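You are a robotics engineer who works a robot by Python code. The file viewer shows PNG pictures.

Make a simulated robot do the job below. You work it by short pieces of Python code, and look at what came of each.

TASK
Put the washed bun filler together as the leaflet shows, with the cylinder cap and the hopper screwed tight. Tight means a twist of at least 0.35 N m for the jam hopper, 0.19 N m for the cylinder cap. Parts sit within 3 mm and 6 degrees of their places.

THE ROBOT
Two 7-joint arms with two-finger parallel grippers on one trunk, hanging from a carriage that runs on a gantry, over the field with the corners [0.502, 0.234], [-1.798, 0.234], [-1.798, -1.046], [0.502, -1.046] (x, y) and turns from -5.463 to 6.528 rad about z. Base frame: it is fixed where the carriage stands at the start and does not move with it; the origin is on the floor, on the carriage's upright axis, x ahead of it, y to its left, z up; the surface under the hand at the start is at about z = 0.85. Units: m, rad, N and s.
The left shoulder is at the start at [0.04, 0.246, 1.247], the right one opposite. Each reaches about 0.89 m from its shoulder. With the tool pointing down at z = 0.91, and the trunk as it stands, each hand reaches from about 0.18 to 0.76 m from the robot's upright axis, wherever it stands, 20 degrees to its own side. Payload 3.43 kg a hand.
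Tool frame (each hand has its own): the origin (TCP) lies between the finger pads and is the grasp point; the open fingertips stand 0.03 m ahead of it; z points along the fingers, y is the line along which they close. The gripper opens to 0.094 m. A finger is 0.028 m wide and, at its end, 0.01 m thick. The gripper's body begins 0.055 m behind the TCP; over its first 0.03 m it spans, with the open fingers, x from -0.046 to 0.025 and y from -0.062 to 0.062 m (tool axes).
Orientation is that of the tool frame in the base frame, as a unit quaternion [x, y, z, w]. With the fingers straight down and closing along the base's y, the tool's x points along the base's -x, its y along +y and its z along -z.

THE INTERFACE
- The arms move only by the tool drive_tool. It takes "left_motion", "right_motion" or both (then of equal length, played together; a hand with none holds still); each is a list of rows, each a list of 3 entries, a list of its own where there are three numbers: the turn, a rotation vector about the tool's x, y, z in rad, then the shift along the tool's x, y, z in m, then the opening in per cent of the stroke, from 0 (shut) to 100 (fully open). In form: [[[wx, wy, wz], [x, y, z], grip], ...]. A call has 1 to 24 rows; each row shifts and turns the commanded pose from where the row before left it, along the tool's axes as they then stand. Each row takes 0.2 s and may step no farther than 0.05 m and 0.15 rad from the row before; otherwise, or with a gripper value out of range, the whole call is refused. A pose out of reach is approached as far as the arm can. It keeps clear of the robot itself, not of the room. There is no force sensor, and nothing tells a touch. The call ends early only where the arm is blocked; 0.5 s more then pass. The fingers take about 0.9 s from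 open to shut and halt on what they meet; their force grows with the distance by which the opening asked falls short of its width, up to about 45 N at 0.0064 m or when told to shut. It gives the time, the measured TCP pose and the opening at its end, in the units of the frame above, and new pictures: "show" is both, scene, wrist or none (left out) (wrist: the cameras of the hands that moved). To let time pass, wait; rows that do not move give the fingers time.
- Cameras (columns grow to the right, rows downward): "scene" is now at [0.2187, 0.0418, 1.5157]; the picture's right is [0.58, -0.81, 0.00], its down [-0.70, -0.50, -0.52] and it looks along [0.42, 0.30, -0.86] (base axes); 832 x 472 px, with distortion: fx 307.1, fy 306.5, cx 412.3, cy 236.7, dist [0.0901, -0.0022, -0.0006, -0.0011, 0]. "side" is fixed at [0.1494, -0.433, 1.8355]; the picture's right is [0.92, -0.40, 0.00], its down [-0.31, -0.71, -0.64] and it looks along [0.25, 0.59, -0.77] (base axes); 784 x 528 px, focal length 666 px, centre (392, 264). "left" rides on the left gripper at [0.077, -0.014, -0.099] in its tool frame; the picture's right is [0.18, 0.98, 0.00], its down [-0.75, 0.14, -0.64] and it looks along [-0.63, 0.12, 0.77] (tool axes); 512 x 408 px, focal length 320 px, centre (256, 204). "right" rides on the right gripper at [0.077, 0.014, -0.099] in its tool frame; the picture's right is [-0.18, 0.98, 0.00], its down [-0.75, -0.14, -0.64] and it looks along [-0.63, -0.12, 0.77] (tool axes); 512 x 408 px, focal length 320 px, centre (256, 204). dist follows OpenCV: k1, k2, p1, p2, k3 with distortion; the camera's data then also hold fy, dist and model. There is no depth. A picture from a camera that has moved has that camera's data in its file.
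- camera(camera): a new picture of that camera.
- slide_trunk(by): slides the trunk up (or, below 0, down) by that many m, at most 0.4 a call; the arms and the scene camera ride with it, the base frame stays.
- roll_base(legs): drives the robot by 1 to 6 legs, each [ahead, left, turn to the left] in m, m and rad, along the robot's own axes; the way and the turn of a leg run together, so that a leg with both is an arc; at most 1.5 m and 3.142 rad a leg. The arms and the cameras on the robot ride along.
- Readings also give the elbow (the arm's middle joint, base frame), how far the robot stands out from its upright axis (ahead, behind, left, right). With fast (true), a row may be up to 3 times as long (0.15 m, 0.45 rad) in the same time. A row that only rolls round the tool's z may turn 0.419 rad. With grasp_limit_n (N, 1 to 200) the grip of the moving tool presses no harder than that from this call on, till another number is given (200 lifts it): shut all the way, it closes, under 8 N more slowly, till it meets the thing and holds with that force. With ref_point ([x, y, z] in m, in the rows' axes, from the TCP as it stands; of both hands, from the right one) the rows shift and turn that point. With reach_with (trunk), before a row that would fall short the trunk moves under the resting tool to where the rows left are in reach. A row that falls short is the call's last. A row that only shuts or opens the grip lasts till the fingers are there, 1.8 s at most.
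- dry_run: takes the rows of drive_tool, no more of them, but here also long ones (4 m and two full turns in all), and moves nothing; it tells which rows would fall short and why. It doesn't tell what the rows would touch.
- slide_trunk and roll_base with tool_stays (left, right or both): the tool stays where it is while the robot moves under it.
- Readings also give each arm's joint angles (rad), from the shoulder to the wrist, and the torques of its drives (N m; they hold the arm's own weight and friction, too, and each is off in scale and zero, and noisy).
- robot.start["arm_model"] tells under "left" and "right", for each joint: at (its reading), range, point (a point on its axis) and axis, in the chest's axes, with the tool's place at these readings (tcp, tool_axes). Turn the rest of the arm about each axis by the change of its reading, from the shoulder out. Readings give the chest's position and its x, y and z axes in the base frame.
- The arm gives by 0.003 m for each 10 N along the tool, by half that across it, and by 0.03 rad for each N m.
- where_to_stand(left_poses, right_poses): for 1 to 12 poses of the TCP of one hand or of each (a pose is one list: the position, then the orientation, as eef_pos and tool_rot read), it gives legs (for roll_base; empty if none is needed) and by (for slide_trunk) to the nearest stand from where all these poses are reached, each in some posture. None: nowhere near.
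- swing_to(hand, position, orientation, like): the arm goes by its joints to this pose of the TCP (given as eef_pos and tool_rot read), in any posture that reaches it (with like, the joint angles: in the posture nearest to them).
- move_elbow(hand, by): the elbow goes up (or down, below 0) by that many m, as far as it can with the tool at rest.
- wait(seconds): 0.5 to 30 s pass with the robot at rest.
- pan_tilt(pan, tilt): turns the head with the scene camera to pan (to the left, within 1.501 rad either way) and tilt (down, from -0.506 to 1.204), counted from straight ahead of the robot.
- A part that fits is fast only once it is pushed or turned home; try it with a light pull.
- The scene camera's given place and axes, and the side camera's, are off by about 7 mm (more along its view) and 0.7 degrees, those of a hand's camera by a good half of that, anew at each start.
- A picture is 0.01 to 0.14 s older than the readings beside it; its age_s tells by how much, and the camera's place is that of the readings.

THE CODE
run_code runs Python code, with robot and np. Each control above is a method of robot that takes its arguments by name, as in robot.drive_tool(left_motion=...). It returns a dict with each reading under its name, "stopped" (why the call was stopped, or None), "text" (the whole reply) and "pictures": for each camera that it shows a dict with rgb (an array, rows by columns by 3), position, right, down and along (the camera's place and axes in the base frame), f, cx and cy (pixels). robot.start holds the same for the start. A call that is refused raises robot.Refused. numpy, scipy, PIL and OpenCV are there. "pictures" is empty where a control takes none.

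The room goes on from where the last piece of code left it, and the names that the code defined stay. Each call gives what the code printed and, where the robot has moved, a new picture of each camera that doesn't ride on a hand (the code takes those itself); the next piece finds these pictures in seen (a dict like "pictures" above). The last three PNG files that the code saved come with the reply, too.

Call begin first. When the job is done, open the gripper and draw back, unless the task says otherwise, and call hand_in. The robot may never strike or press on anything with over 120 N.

Request:
begin()

```text
The code runs in /workdir/runs/start0.
clock: 0.0
left_eef_pos: [0.3633, 0.5272, 1.2616]
left_tool_rot: [0.0, 1.0, 0.0, 0.0]
left_gripper_width: 0.094
left_joint angles: [0.01, 2.503, -0.093, 1.705, -1.321, 0.911, 1.777]
left_joint torques: [9.67, 14.21, 5.05, -7.01, -0.01, 0.03, -0.06]
left_elbow: [0.0679, 0.4496, 1.5175]
right_eef_pos: [0.538, -0.3822, 1.1949]
right_tool_rot: [0.001, 1.0, 0.0, 0.0]
right_gripper_width: 0.0937
right_joint angles: [2.428, 0.627, -2.438, 1.368, -1.459, 0.696, 2.051]
right_joint torques: [21.97, -7.78, 7.45, -4.3, -0.04, -0.05, 0.07]
right_elbow: [0.2421, -0.4286, 1.4469]
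trunk travel left (down, up): [-0.4, 0.381]
robot x, y, heading: [-0.0026, 0.0021, -0.001]
stands out: [0.59, 0.094, 0.59, 0.511]
chest position: [-0.0002, 0.0004, 1.2466]
chest axes: [[1.0, 0.0, 0.0], [0.0, 1.0, 0.0], [0.0, 0.0, 1.0]]
head pan, tilt: [0.62, 1.03]
at 0 s; pictures: scene, side
```

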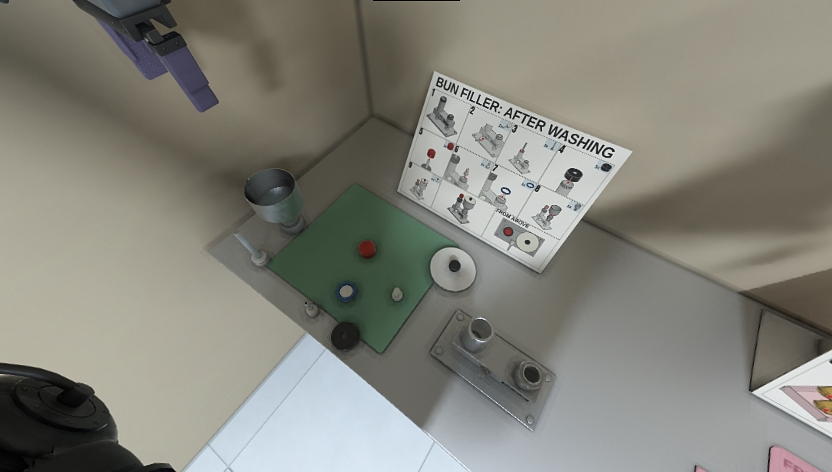

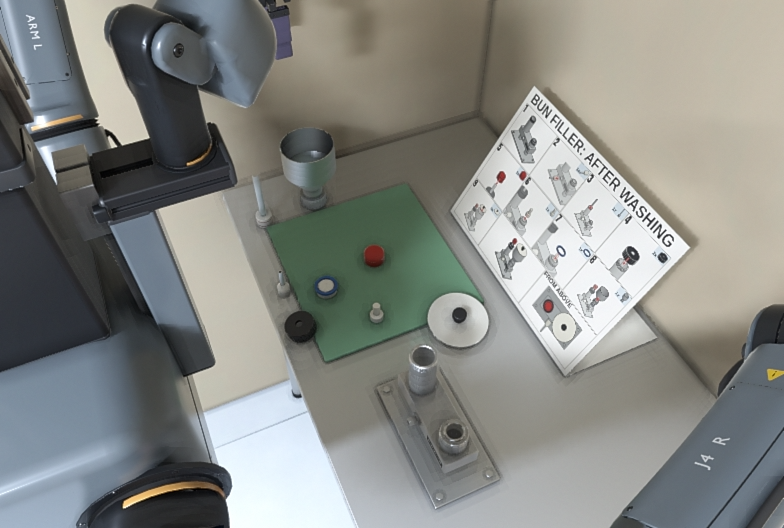

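```python
import numpy as np, cv2, json
from PIL import Image
s=robot.start
print(s.keys())
for k,p in s['pictures'].items():
    print(k,{a:b for a,b in p.items() if a!='rgb'})
print(s['arm_model'])
def crop(rgb,box,sc,name):
    x0,y0,x1,y1=box
    im=Image.fromarray(rgb[y0:y1,x0:x1]).resize((int((x1-x0)*sc),int((y1-y0)*sc)),Image.LANCZOS); im.save(name)
crop(s['pictures']['scene']['rgb'],(380,60,650,290),4,'a.png')
crop(s['pictures']['side']['rgb'],(210,110,530,520),3,'b.png')
```

```text
dict_keys(['stopped', 'text', 'clock', 'left_eef_pos', 'left_tool_rot', 'left_gripper_width', 'left_joint angles', 'left_joint torques', 'left_elbow', 'right_eef_pos', 'right_tool_rot', 'right_gripper_width', 'right_joint angles', 'right_joint torques', 'right_elbow', 'trunk travel left (down, up)', 'robot x, y, heading', 'stands out', 'chest position', 'chest axes', 'head pan, tilt', 'pictures', 'arm_model'])
scene {'position': array([0.2187, 0.0418, 1.5157]), 'right': array([ 0.58  , -0.8146,  0.    ]), 'down': array([-0.6982, -0.4972, -0.5151]), 'along': array([ 0.4196,  0.2988, -0.8571]), 'f': 307.1, 'cx': 412.3, 'cy': 236.7, 'fy': 306.5, 'dist': array([ 0.0901, -0.0022, -0.0006, -0.0011,  0.    ]), 'model': 'radial', 'age_s': 0.019}
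right {'position': array([ 0.4616, -0.3682,  1.2937]), 'right': array([1.835e-01, 9.831e-01, 6.000e-04]), 'down': array([ 0.7536, -0.141 ,  0.642 ]), 'along': array([ 0.6311, -0.1174, -0.7667]), 'f': 320.5, 'cx': 256.0, 'cy': 204.0, 'age_s': 0.039}
left {'position': array([0.2885, 0.5135, 1.3604]), 'right': array([-1.839e-01,  9.830e-01, -7.000e-04]), 'down': array([0.7538, 0.1415, 0.6417]), 'along': array([ 0.6309,  0.1175, -0.7669]), 'f': 320.5, 'cx': 256.0, 'cy': 204.0, 'age_s': 0.024}
side {'position': array([ 0.1494, -0.433 ,  1.8355]), 'right': array([ 0.9176, -0.3974,  0.    ]), 'down': array([-0.3061, -0.7069, -0.6377]), 'along': array([ 0.2534,  0.5851, -0.7703]), 'f': 666.4, 'cx': 392.0, 'cy': 264.0, 'age_s': 0.021}
{'left': {'at': [0.00977, 2.50333, -0.09163, 1.70431, -1.32121, 0.91071, 1.77605], 'range': [[-1.15192, 2.96706], [-0.40143, 2.56563], [-2.56563, 2.56563], [0.03491, 2.51327], [-1.46608, 1.46608], [-2.00713, 2.00713], [-3.00197, 3.00197]], 'point': [[0.04, 0.1732, 0.0], [0.04, 0.2462, 0.0], [0.0392, 0.3067, 0.0816], [0.0685, 0.4504, 0.2707], [0.3522, 0.4673, 0.2526], [0.3648, 0.5277, 0.2046], [0.3648, 0.5277, 0.1496]], 'axis': [[0.0, -1.0, 0.0], [1.0, 0.0, 0.0098], [0.0079, -0.5959, -0.8031], [-0.0857, 0.7997, -0.5942], [-0.1249, -0.6003, -0.7899], [-0.979, 0.2038, -0.0001], [-0.0001, 0.0, 1.0]], 'slides': [False, False, False, False, False, False, False], 'tcp': [0.3648, 0.5277, 0.0146], 'tool_axes': [[-1.0, -0.0001, -0.0001], [-0.0001, 1.0, 0.0], [0.0001, 0.0, -1.0]]}, 'right': {'at': [2.42845, 0.62727, -2.4377, 1.36851, -1.45997, 0.69708, 2.05024], 'range': [[-1.15192, 2.96706], [-0.40143, 2.56563], [-2.56563, 2.56563], [0.03491, 2.51327], [-1.46608, 1.46608], [-2.00713, 2.00713], [-3.00197, 3.00197]], 'point': [[0.04, -0.1732, 0.0], [0.04, -0.2462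, 0.0], [0.0938, -0.3058, 0.0623], [0.2453, -0.4287, 0.2008], [0.5152, -0.3381, 0.1971], [0.5384, -0.3826, 0.1372], [0.5384, -0.3826, 0.0822]], 'axis': [[0.0, -1.0, 0.0], [0.7563, 0.0, -0.6542], [0.5297, -0.587, 0.6123], [-0.1967, 0.6172, 0.7618], [0.353, -0.6803, 0.6423], [0.8873, 0.4612, 0.0007], [0.0008, 0.0, -1.0]], 'slides': [False, False, False, False, False, False, False], 'tcp': [0.5385, -0.3826, -0.0528], 'tool_axes': [[-1.0, 0.0002, -0.0008], [0.0002, 1.0, 0.0], [0.0008, 0.0, -1.0]]}}
at 0 s; pictures: a.png, b.png
```

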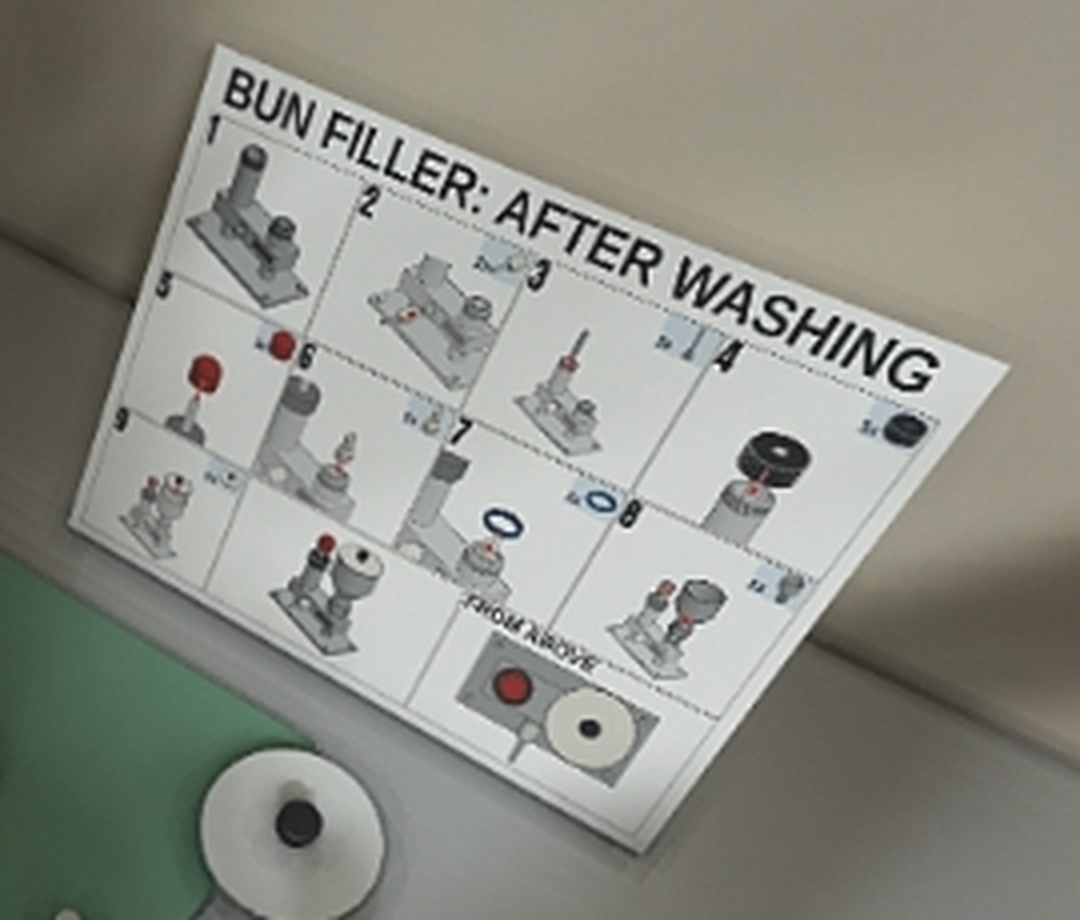

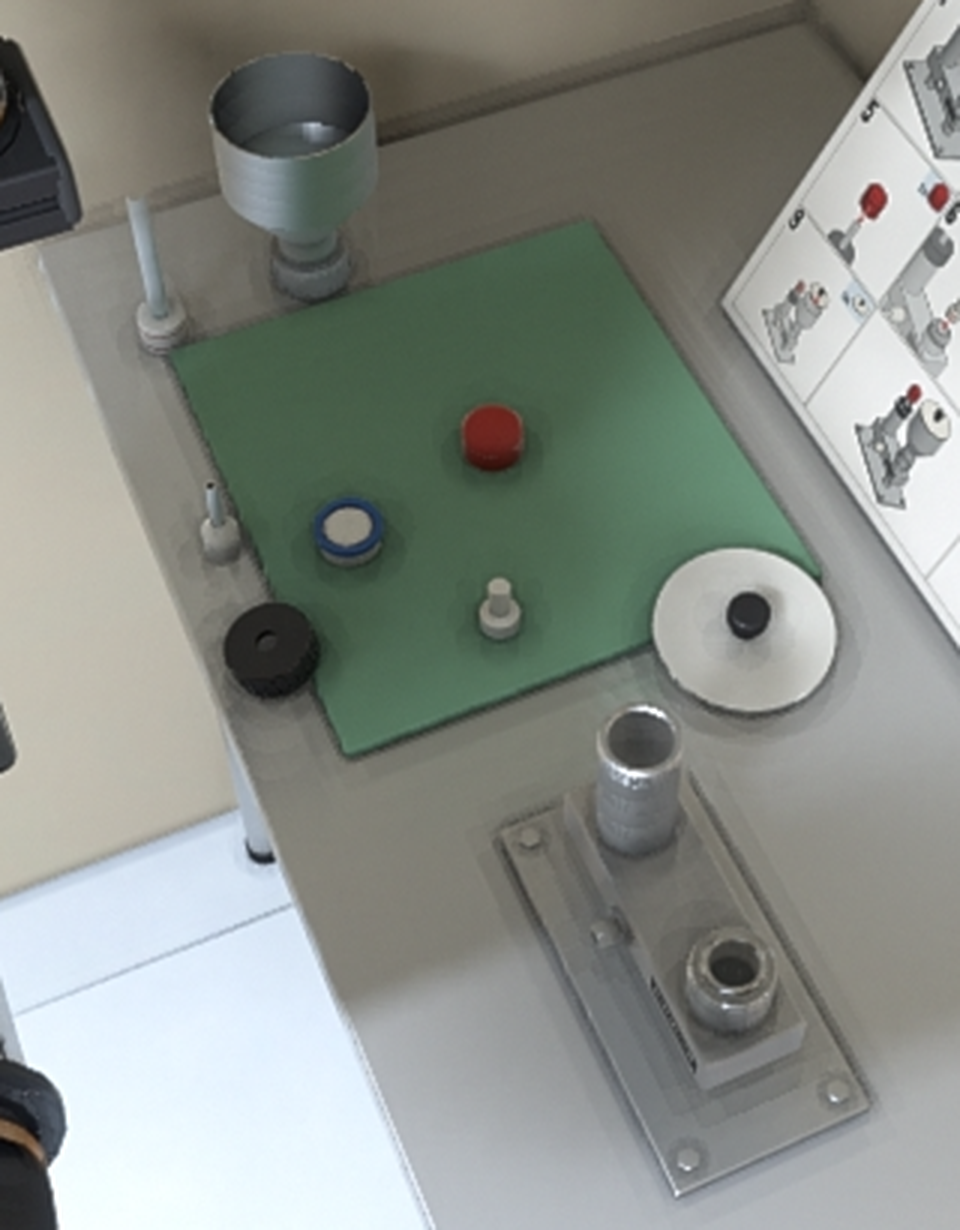

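```python
from scipy.spatial.transform import Rotation as R
np.set_printoptions(precision=4,suppress=True,linewidth=160)
def ray(p,u,v):
    if 'dist' in p:
        K=np.array([[p['f'],0,p['cx']],[0,p.get('fy',p['f']),p['cy']],[0,0,1]])
        x,y=cv2.undistortPoints(np.array([[[u,v]]],float),K,np.array(p['dist'],float))[0,0]
    else:
        x,y=(u-p['cx'])/p['f'],(v-p['cy'])/p['f']
    d=x*np.array(p['right'])+y*np.array(p['down'])+np.array(p['along'])
    return np.array(p['position'],float),d/np.linalg.norm(d)
def onz(p,u,v,z):
    o,d=ray(p,u,v); return o+d*(z-o[2])/d[2]
def tri(obs):
    A=np.zeros((3,3));b=np.zeros(3);rs=[]
    for p,u,v in obs:
        o,d=ray(p,u,v);M=np.eye(3)-np.outer(d,d);A+=M;b+=M@o;rs.append((o,M))
    X=np.linalg.solve(A,b)
    return X,[round(float(np.linalg.norm(M@(X-o))),4) for o,M in rs]
def proj(p,X):
    X=np.atleast_2d(X)-p['position']
    c=np.stack([X@p['right'],X@p['down'],X@p['along']],1)
    if 'dist' in p:
        K=np.array([[p['f'],0,p['cx']],[0,p.get('fy',p['f']),p['cy']],[0,0,1]])
        return cv2.projectPoints(c,np.zeros(3),np.zeros(3),K,np.array(p['dist'],float))[0][:,0]
    return np.stack([p['cx']+p['f']*c[:,0]/c[:,2],p['cy']+p['f']*c[:,1]/c[:,2]],1)
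S0=s['pictures']['scene'];D0=s['pictures']['side']
pts={'redtop':((367,247),(374,253)),'ringtop':((346,291),(326,286)),'valvetop':((397,291),(376,305)),'lidknob':((454,266),(459,314)),
'captop':((344,335),(299,323)),'cyltop':((481,327),(423,355)),'inlettop':((531,374),(454,432)),'hoppertop':((269,187),(307,144)),
'rodtop':((238,234),(256,177)),'nozzletop':((306,302),(280,272)),
'leafTL':((434,71),(534,87)),'leafTR':((632,151),(690,248)),'leafBR':((540,273),(566,376)),'leafBL':((398,191),(451,210)),
'plateNL':((430,352),(376,387)),'plateNR':((533,431),(435,508)),'matNR':((383,353),(326,362)),'matFL':((357,184),(406,183))}
for k,(a,b) in pts.items():
    print(k,*tri([(S0,*a),(D0,*b)]))
```

```text
redtop [0.4463 0.3371 0.8729] [0.0008, 0.0008]
ringtop [0.338  0.3096 0.858 ] [0.0004, 0.0004]
valvetop [0.3947 0.2062 0.8962] [0.0012, 0.0012]
lidknob [0.5243 0.1413 0.8791] [0.0022, 0.0022]
captop [0.2646 0.2462 0.8639] [0.0003, 0.0003]
cyltop [0.3981 0.0282 0.994 ] [0.0009, 0.0009]
inlettop [ 0.3986 -0.0776  0.9402] [0.0023, 0.0023]
hoppertop [0.3931 0.5356 1.0041] [0.0008, 0.0008]
rodtop [0.2853 0.5277 0.9651] [0.0015, 0.0015]
nozzletop [0.2662 0.3466 0.8927] [0.0011, 0.0011]
leafTL [0.7787 0.3836 1.1207] [0.0014, 0.0014]
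leafTR [ 0.7898 -0.0281  1.1099] [0.0037, 0.0037]
leafBR [ 0.6434 -0.0256  0.8458] [0.0037, 0.0037]
leafBL [0.6318 0.383  0.8685] [0.0012, 0.0012]
plateNL [0.3435 0.085  0.8444] [0.0011, 0.0011]
plateNR [ 0.3444 -0.1364  0.8449] [0.0029, 0.0029]
matNR [0.2842 0.1622 0.8474] [0.0004, 0.0004]
matFL [0.5737 0.474  0.8876] [0.0003, 0.0003]
at 0 s; pictures: none, as the robot has not moved
```

```python
ST={'last':s}
GR={'left':100.,'right':100.}
def pose(h,r=None):
    r=r or ST['last']
    return np.array(r[h+'_eef_pos'],float),R.from_quat(r[h+'_tool_rot'])
RD=R.from_quat([0,1,0,0])
def RZ(deg): return R.from_euler('z',deg,degrees=True)
def ori(yaw=0,pitch=0,roll=0):
    # yaw about world z ; pitch>0: fingers tilt toward the (yawed) forward direction
    return RZ(yaw)*R.from_euler('y',-pitch,degrees=True)*R.from_euler('x',roll,degrees=True)*RD
def mkrows(p0,r0,p1,r1,g,step=0.04,astep=0.12,n=None):
    rv=(r0.inv()*r1).as_rotvec()
    if n is None: n=max(1,int(np.ceil(np.linalg.norm(p1-p0)/step)),int(np.ceil(np.linalg.norm(rv)/astep)))
    rows=[]
    for i in range(n):
        ri=r0*R.from_rotvec(rv*i/n)
        rows.append([(rv/n).tolist(),ri.inv().apply((p1-p0)/n).tolist(),float(g)])
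    return rows
def drive(h,rows,**kw):
    r=None
    for i in range(0,len(rows),24):
        r=robot.drive_tool(**{h+'_motion':rows[i:i+24]},**kw); ST['last']=r
        if r['stopped']: print('STOPPED',r['stopped']); break
    return r
def rep(h):
    p,r=pose(h); L=ST['last']
    e=(r*RD.inv()).as_euler('ZYX',degrees=True)
    print(h,'pos',p,'ypr',np.round([e[0],-e[1],e[2]],2),'w',L[h+'_gripper_width'],'q',L[h+'_joint angles'],'t',L['clock'])
def goto(h,p=None,r=None,g=None,step=0.04,astep=0.12,quiet=False,**kw):
    p0,r0=pose(h)
    if g is not None: GR[h]=g
    p=p0 if p is None else np.array(p,float); r=r0 if r is None else r
    res=drive(h,mkrows(p0,r0,p,r,GR[h],step,astep),**kw)
    if not quiet: rep(h)
    return res
PICS={}
def shot(c,name=None,sc=2,box=None,key=None):
    r=robot.camera(camera=c); p=r['pictures'][c]
    if key: PICS[key]=p
    if name:
        H,W=p['rgb'].shape[:2]
        crop(p['rgb'],box or (0,0,W,H),sc,name)
    return p
print(robot.dry_run(left_motion=mkrows(*pose('left'),np.array([0.52,0.28,1.12]),ori(-10,15),100))['text'])
```

```text
every row is in reach
at 0 s; pictures: scene, side
```

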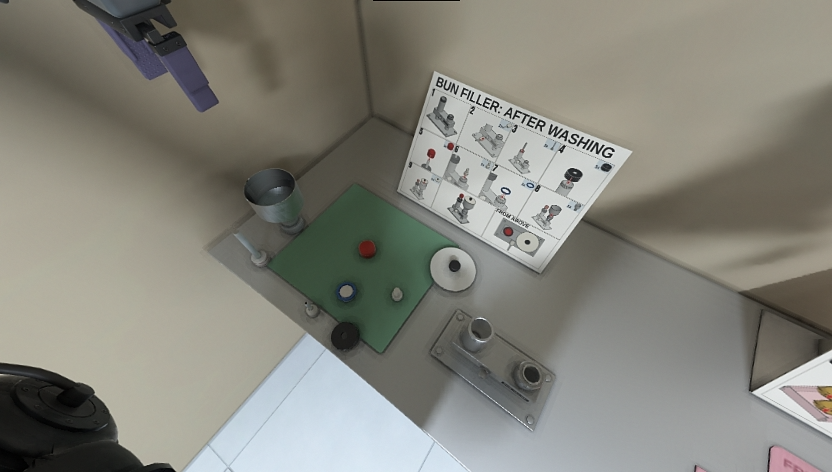

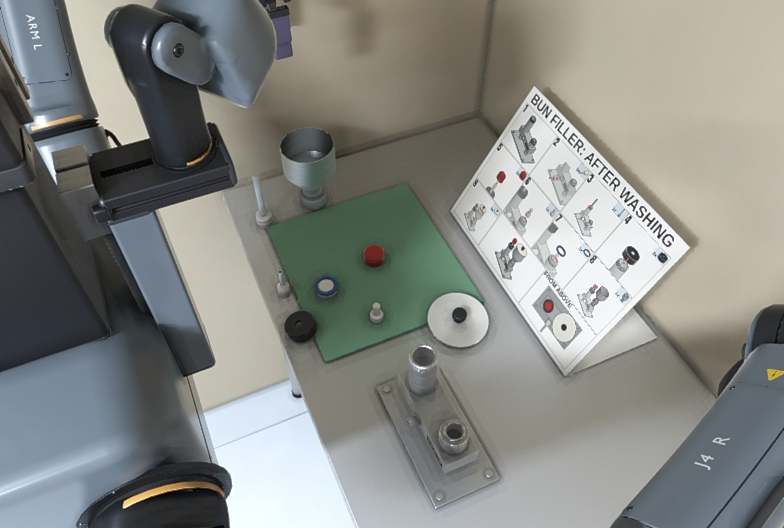

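```python
goto('left',[0.52,0.28,1.12],ori(-10,15))
p=shot('left','a.png',2.5,key='leaf1')
```

```text
left pos [0.5229 0.2786 1.1215] ypr [-9.95 14.99  0.04] w 0.094 q [-0.682, 2.4, 0.747, 1.904, -1.042, 0.333, 2.464] t 2.3
at 2 s; pictures: scene, side, a.png
```

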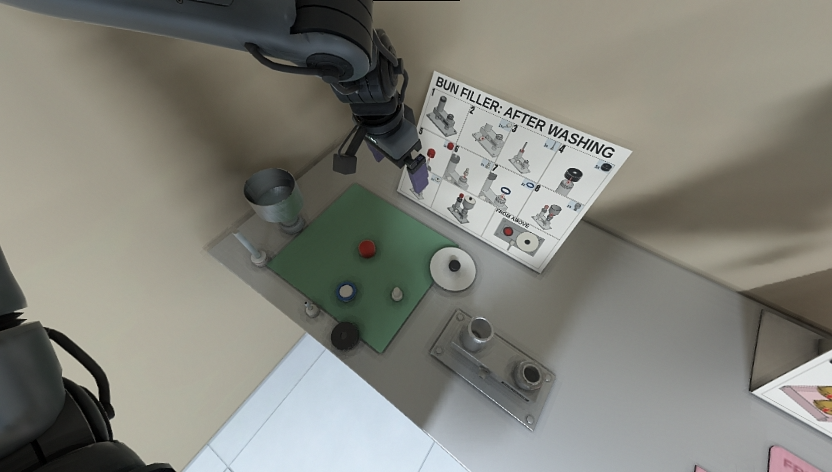

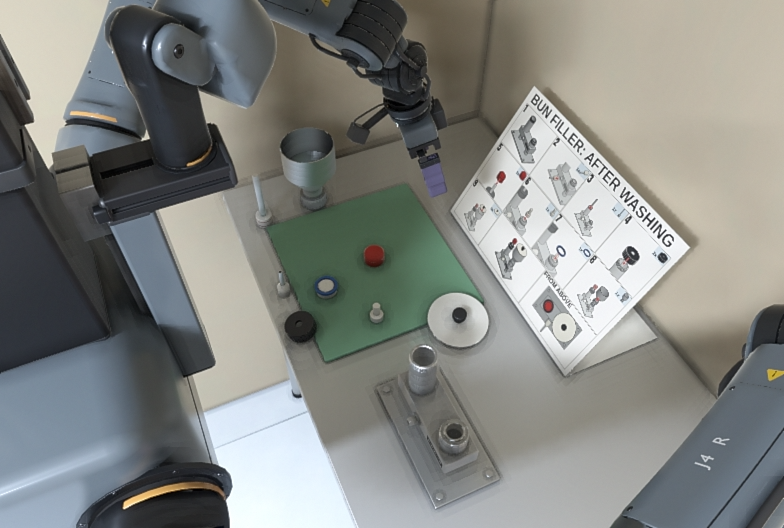

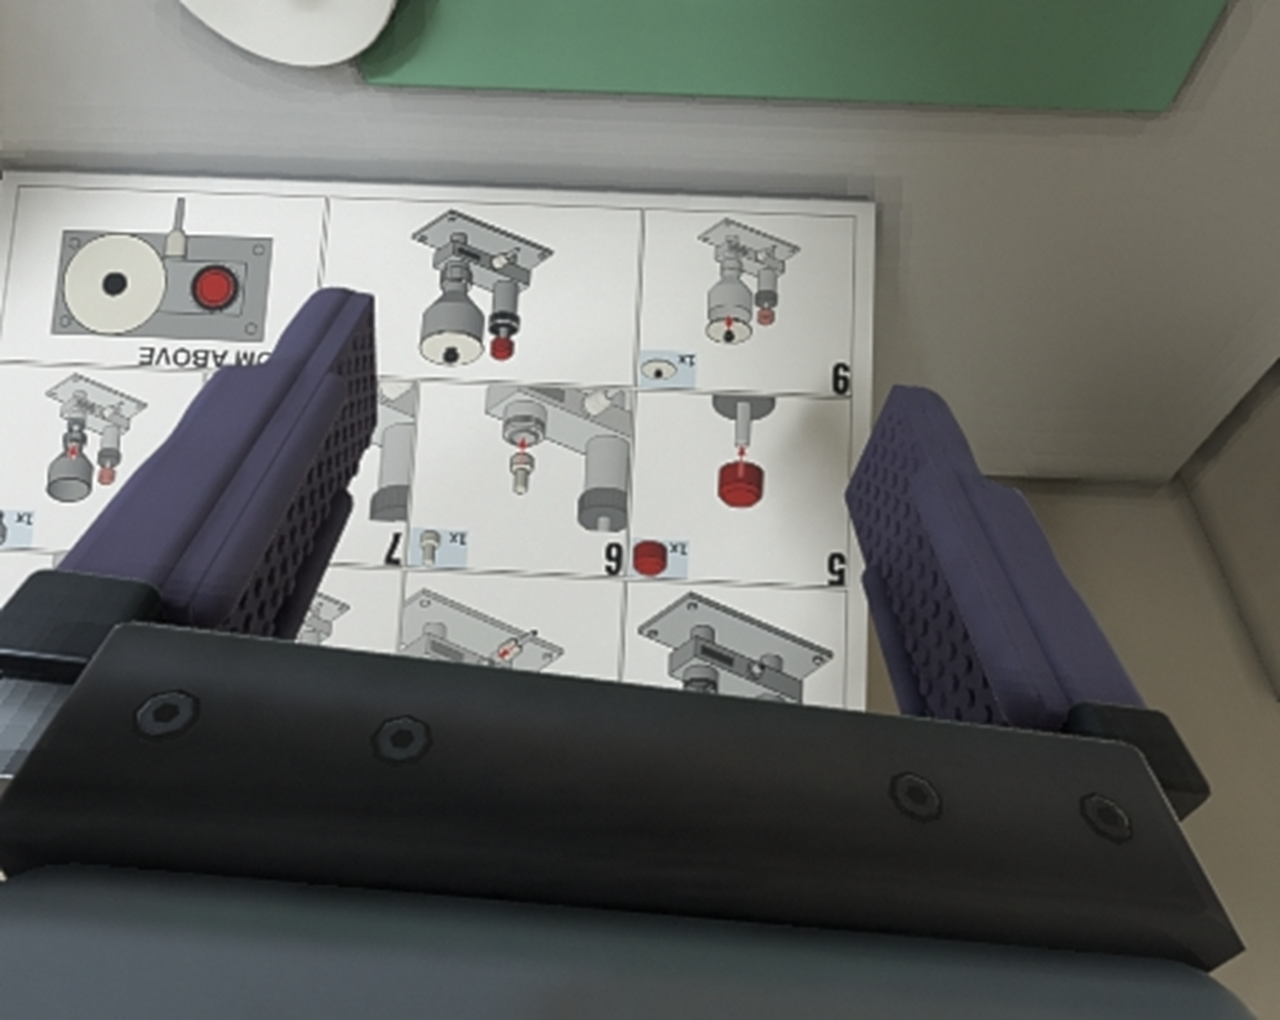

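```python
def show(p,name,sc=2.5,box=None,flip=True):
    rgb=p['rgb'];H,W=rgb.shape[:2]
    x0,y0,x1,y1=box or (0,0,W,H)
    a=rgb[y0:y1,x0:x1]
    if flip:a=a[::-1,::-1]
    Image.fromarray(np.ascontiguousarray(a)).resize((int((x1-x0)*sc),int((y1-y0)*sc)),Image.LANCZOS).save(name)
goto('left',[0.65,0.29,1.12],ori(-8,38))
p=shot('left',key='leaf2');show(p,'a.png',3,(0,0,512,300))
goto('left',[0.65,0.10,1.12],ori(-8,38))
p=shot('left',key='leaf3');show(p,'b.png',3,(0,0,512,300))
```

```text
left pos [0.6502 0.2919 1.1215] ypr [-7.97 37.56 -0.08] w 0.094 q [-0.84, 2.405, 0.737, 1.698, -0.721, 0.021, 2.382] t 3.6
left pos [0.6462 0.1531 1.1185] ypr [-7.93 38.5   0.1 ] w 0.094 q [-1.157, 2.564, 1.246, 1.663, -1.047, -0.209, 2.508] t 4.9
at 5 s; pictures: scene, side, a.png, b.png
```

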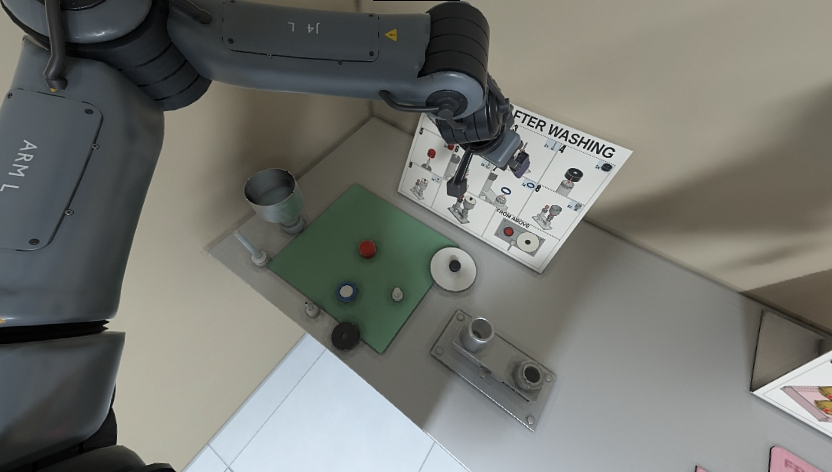

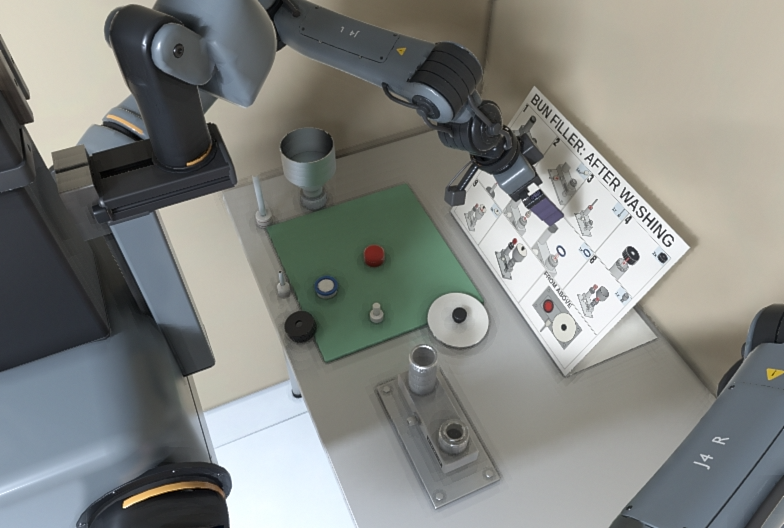

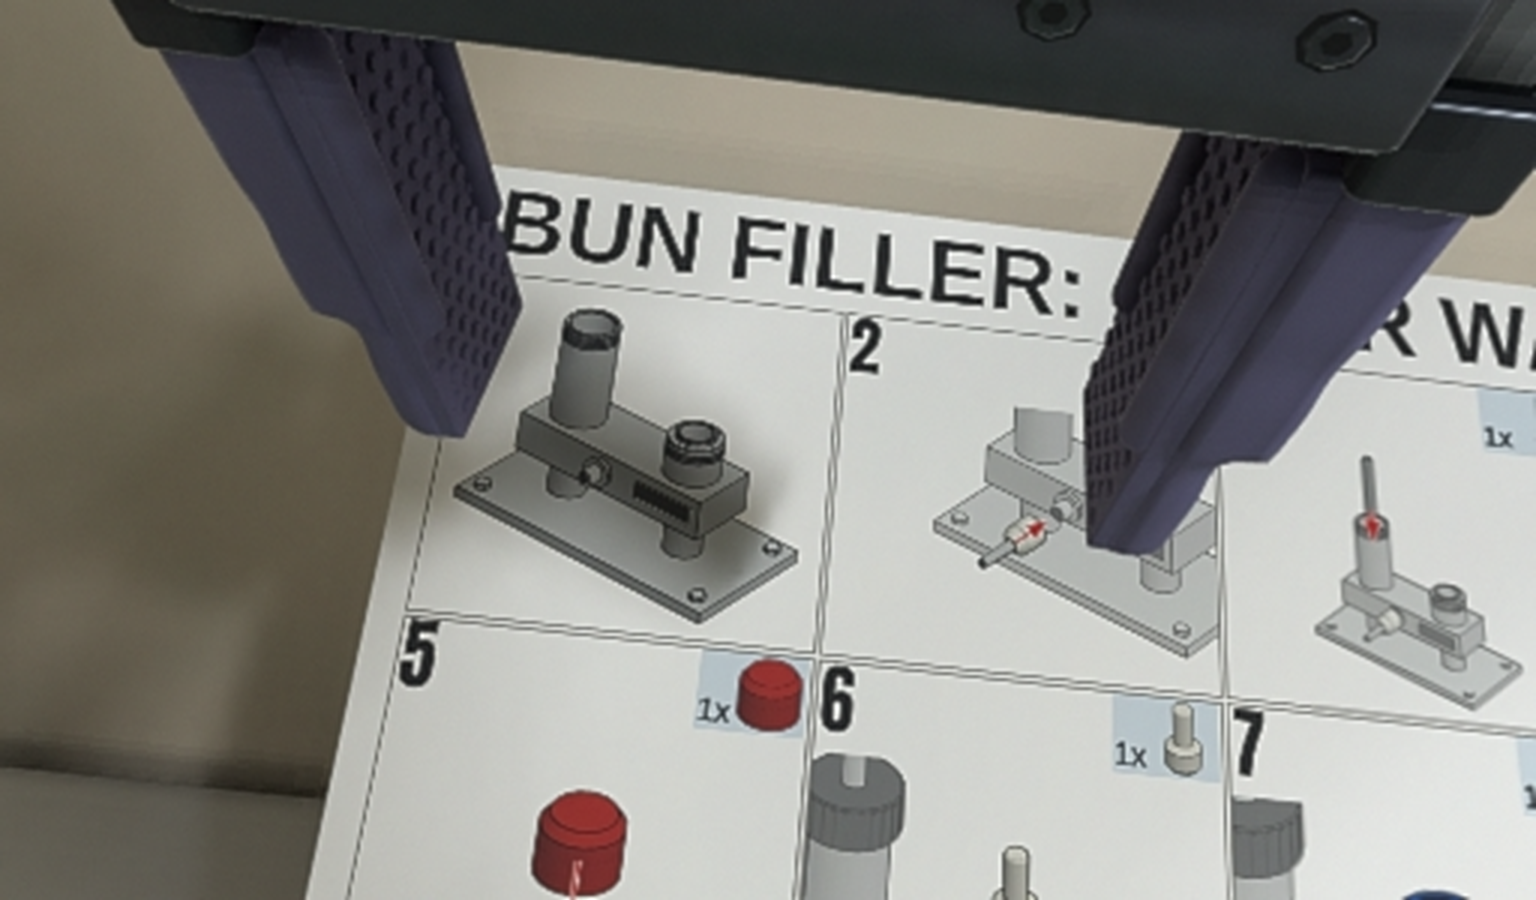

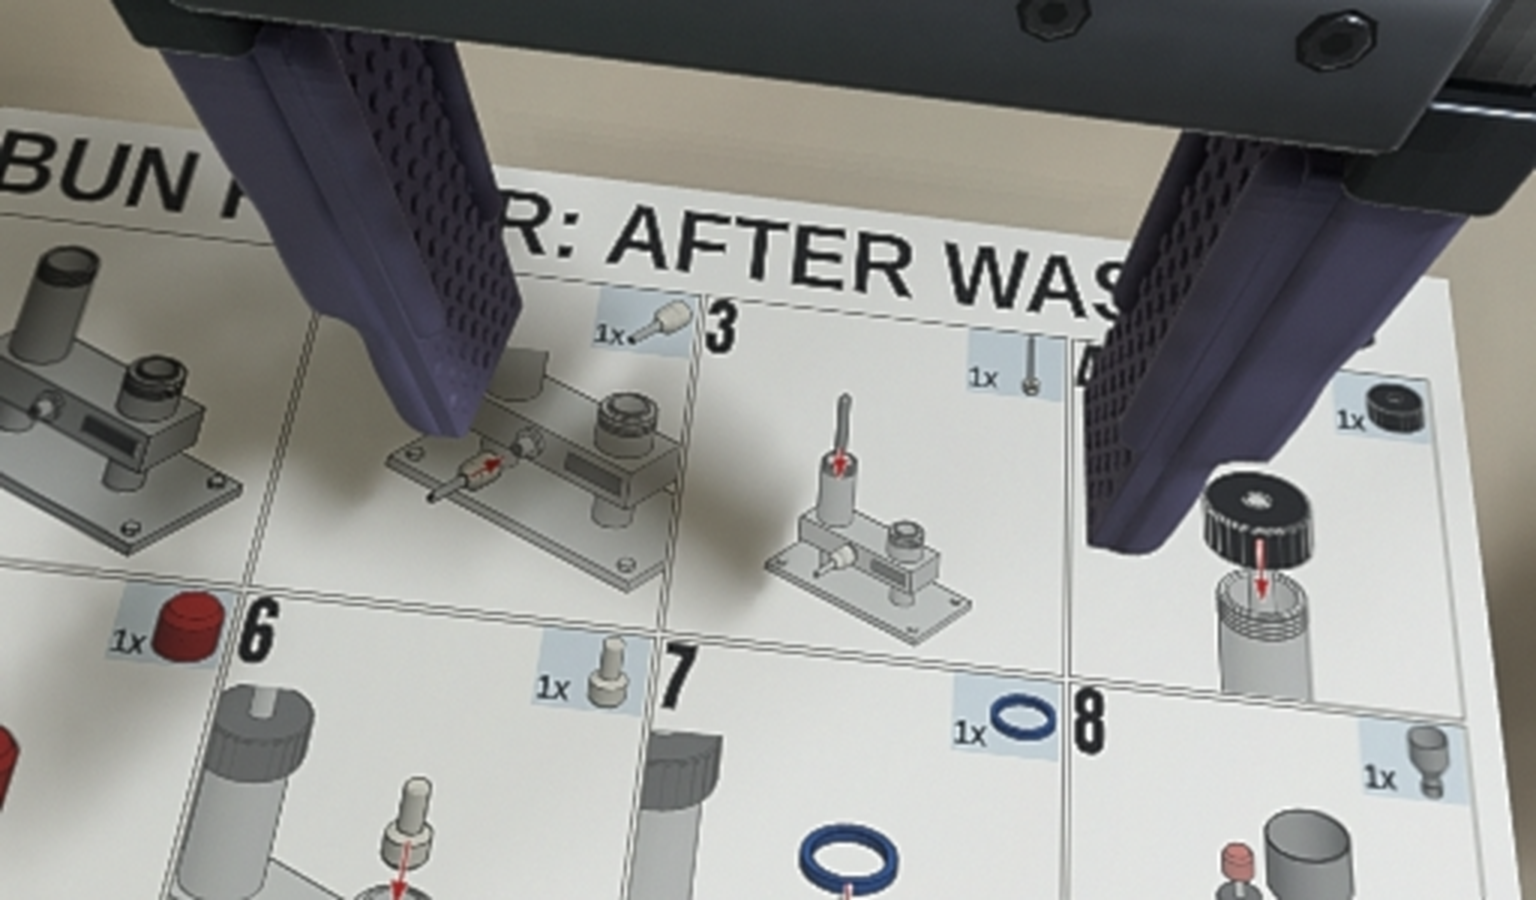

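```python
print(ST['last']['text'])
goto('left',[0.61,0.16,1.04],ori(-16,38))
p=shot('left',key='leaf4');show(p,'a.png',3,(0,0,512,300))
goto('left',[0.59,0.23,0.99],ori(-8,38))
p=shot('left',key='leaf5');show(p,'b.png',3,(0,0,512,300))
print(ST['last']['text'])
```

```text
clock: 4.9
left_eef_pos: [0.6462, 0.1531, 1.1185]
left_tool_rot: [0.065, 0.942, -0.022, 0.329]
left_gripper_width: 0.094
left_joint angles: [-1.157, 2.564, 1.246, 1.663, -1.047, -0.209, 2.508]
left_joint torques: [22.17, 2.76, 9.08, -3.87, 0.84, -0.42, 0.0]
left_elbow: [0.318, 0.4077, 1.3591]
left hand out of reach, approached as far as the arm can: row 4 (row 4: joint 1, 2 at its end (1 is at the shoulder); short by 0.014 m and 0.0 rad)
right_eef_pos: [0.5389, -0.3821, 1.1938]
right_tool_rot: [0.001, 1.0, 0.0, 0.0]
right_gripper_width: 0.0937
right_joint angles: [2.429, 0.627, -2.438, 1.368, -1.461, 0.698, 2.049]
right_joint torques: [21.79, -6.92, 7.89, -4.2, 0.04, -0.2, 0.1]
right_elbow: [0.2454, -0.4269, 1.4461]
left joints allow a turn about the tool's z of: [5.411, -0.349]
trunk travel left (down, up): [-0.4, 0.381]
robot x, y, heading: [-0.0026, 0.0021, -0.001]
stands out: [0.683, 0.094, 0.485, 0.511]
chest position: [0.0002, 0.0007, 1.246]
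chest axes: [[1.0, 0.0002, -0.0001], [-0.0002, 1.0, 0.0004], [0.0001, -0.0004, 1.0]]
head pan, tilt: [0.62, 1.03]
left pos [0.6091 0.1581 1.0401] ypr [-16.13  38.2   -0.13] w 0.094 q [-1.157, 2.482, 1.033, 1.84, -0.785, -0.269, 2.419] t 6.0
left pos [0.592  0.2296 0.9894] ypr [-7.89 37.88  0.04] w 0.094 q [-1.168, 2.365, 0.888, 1.906, -0.702, -0.379, 2.445] t 7.0
clock: 7.0
left_eef_pos: [0.592, 0.2296, 0.9894]
left_tool_rot: [0.065, 0.944, -0.022, 0.324]
left_gripper_width: 0.094
left_joint angles: [-1.168, 2.365, 0.888, 1.906, -0.702, -0.379, 2.445]
left_joint torques: [19.79, 4.18, 8.4, -2.6, 0.75, -0.47, 0.06]
left_elbow: [0.2845, 0.4682, 1.3297]
right_eef_pos: [0.5383, -0.3824, 1.1943]
right_tool_rot: [0.001, 1.0, 0.0, 0.0]
right_gripper_width: 0.0937
right_joint angles: [2.428, 0.628, -2.438, 1.368, -1.459, 0.698, 2.051]
right_joint torques: [21.99, -8.35, 7.55, -4.49, -0.05, -0.08, 0.02]
right_elbow: [0.245, -0.4286, 1.4469]
left joints allow a turn about the tool's z of: [5.585, -0.524]
trunk travel left (down, up): [-0.4, 0.381]
robot x, y, heading: [-0.0026, 0.0021, -0.001]
stands out: [0.628, 0.094, 0.549, 0.512]
chest position: [0.0003, 0.0002, 1.2463]
chest axes: [[1.0, 0.0, 0.0], [0.0, 1.0, -0.0001], [0.0, 0.0001, 1.0]]
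head pan, tilt: [0.62, 1.03]
at 7 s; pictures: scene, side, a.png, b.png
```

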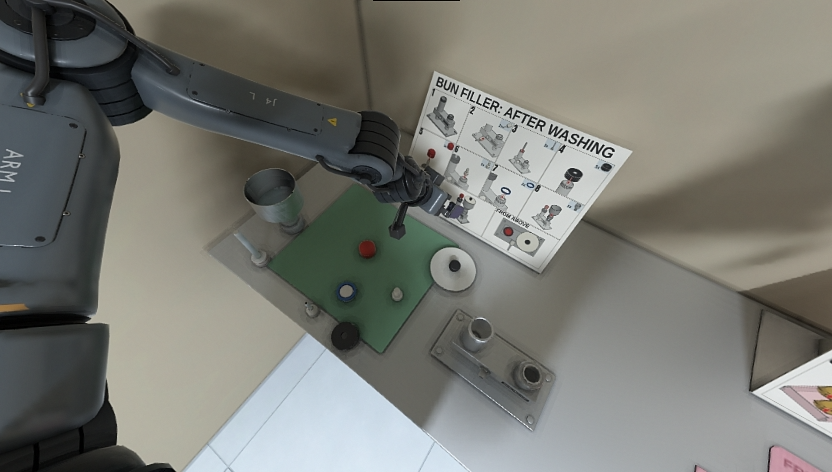

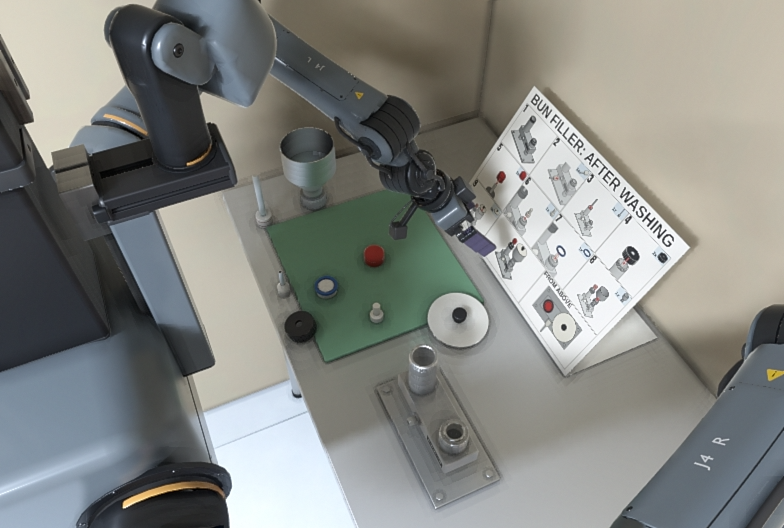

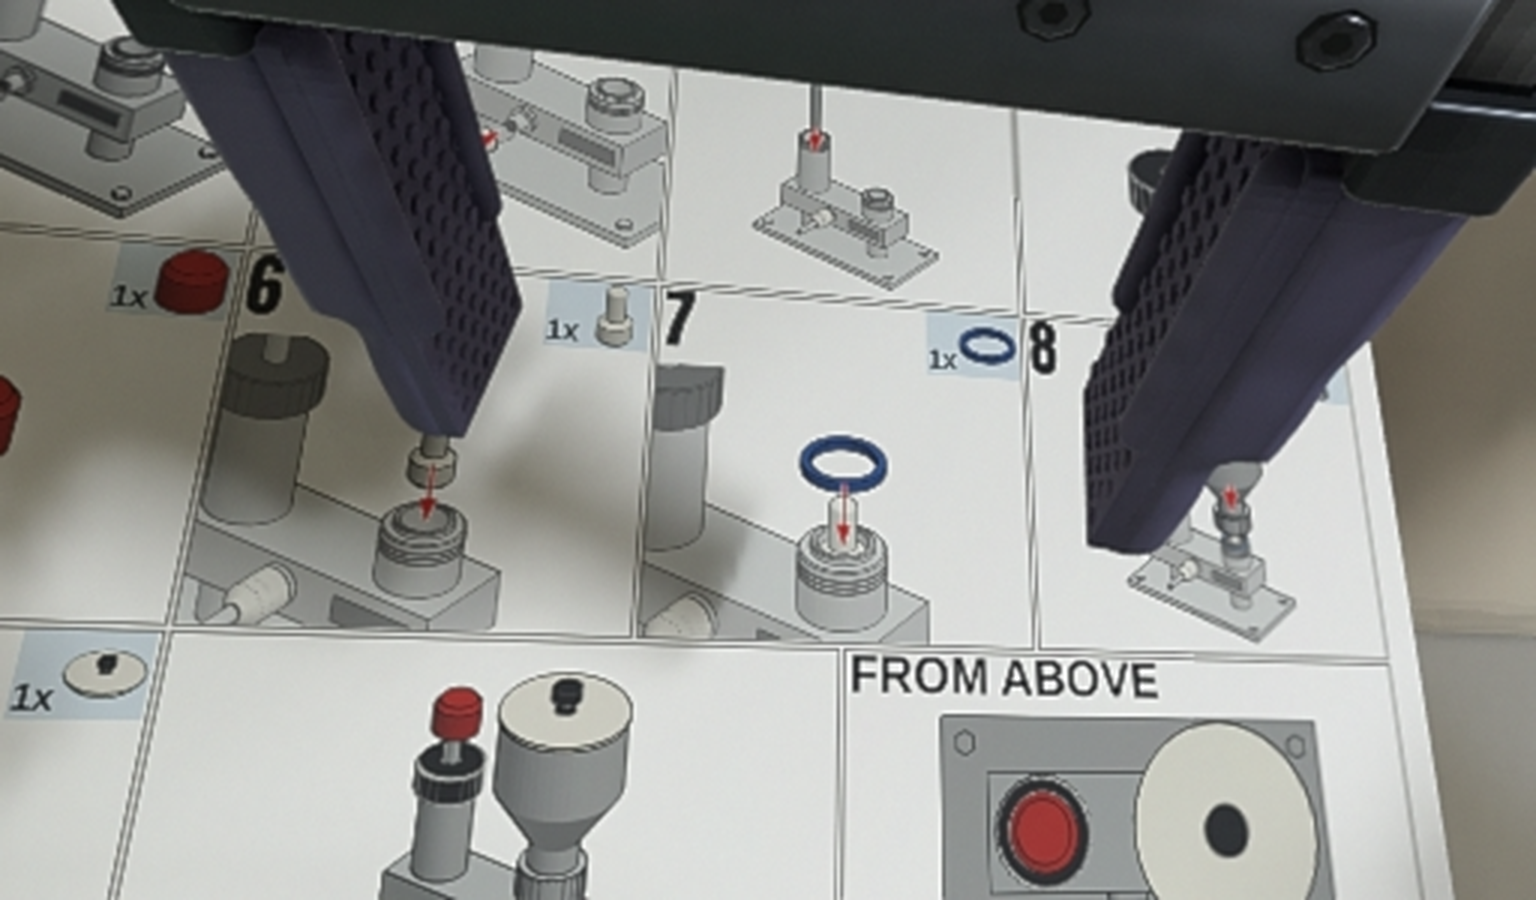

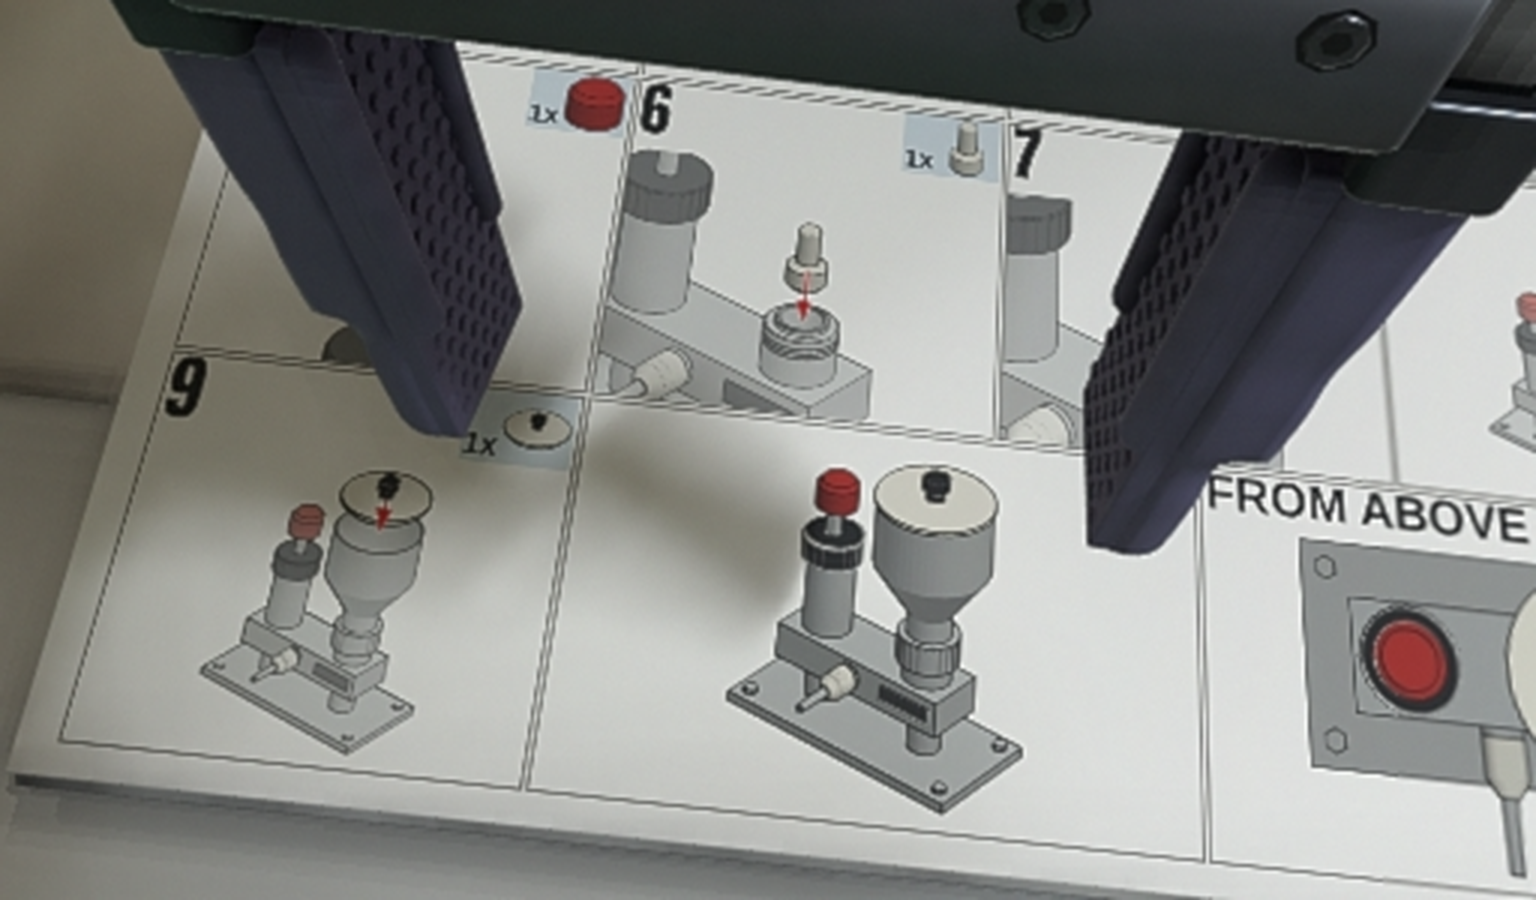

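```python
def drive(h,rows,**kw):
    r=None
    for i in range(0,len(rows),24):
        r=robot.drive_tool(**{h+'_motion':rows[i:i+24]},**kw); ST['last']=r
        bad=[l for l in r['text'].split('\n') if ('reach' in l or 'block' in l or 'short' in l or 'back' in l)]
        if bad: print('!!',bad)
        if r['stopped']: print('STOPPED',r['stopped'])
        if bad or r['stopped']: ST['bad']=True; return r
    ST['bad']=False
    return r
AM=s['arm_model']
def fk(h,q,full=False):
    m=AM[h];Rr=np.eye(3);t=np.zeros(3);P=[];A=[]
    for i in range(7):
        a=np.array(m['axis'][i]);a=a/np.linalg.norm(a);p=np.array(m['point'][i])
        P.append(Rr@p+t);A.append(Rr@a)
        Ri=R.from_rotvec(a*(q[i]-m['at'][i])).as_matrix()
        t=Rr@(p-Ri@p)+t;Rr=Rr@Ri
    tcp=Rr@np.array(m['tcp'])+t;T=Rr@np.array(m['tool_axes']).T
    return (tcp,T,np.array(P),np.array(A)) if full else (tcp,T)
def chest(r=None):
    r=r or ST['last'];return np.array(r['chest position']),np.array(r['chest axes']).T
L=ST['last'];c,C=chest()
print(C@fk('left',L['left_joint angles'])[0]+c,L['left_eef_pos'],L['left_tool_rot'])
goto('left',[0.50,0.30,1.10],ori(0,0))
p=shot('left',key='v1');show(p,'a.png',3,(0,0,512,300))
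goto('left',[0.34,0.30,1.05],ori(0,-15))
p=shot('left',key='v2');show(p,'b.png',3,(0,0,512,300))
```

```text
[0.591  0.2296 0.9886] [0.592, 0.2296, 0.9894] [0.065, 0.944, -0.022, 0.324]
left pos [0.5001 0.3005 1.1011] ypr [ 0. -0.  0.] w 0.094 q [-0.817, 2.423, 0.831, 1.765, -1.276, 0.494, 2.482] t 8.6
left pos [0.3395 0.3013 1.0488] ypr [ -0.16 -14.93  -0.37] w 0.094 q [-0.689, 2.269, 0.665, 2.22, -1.241, 0.557, 2.691] t 10.1
at 10 s; pictures: scene, side, a.png, b.png
```

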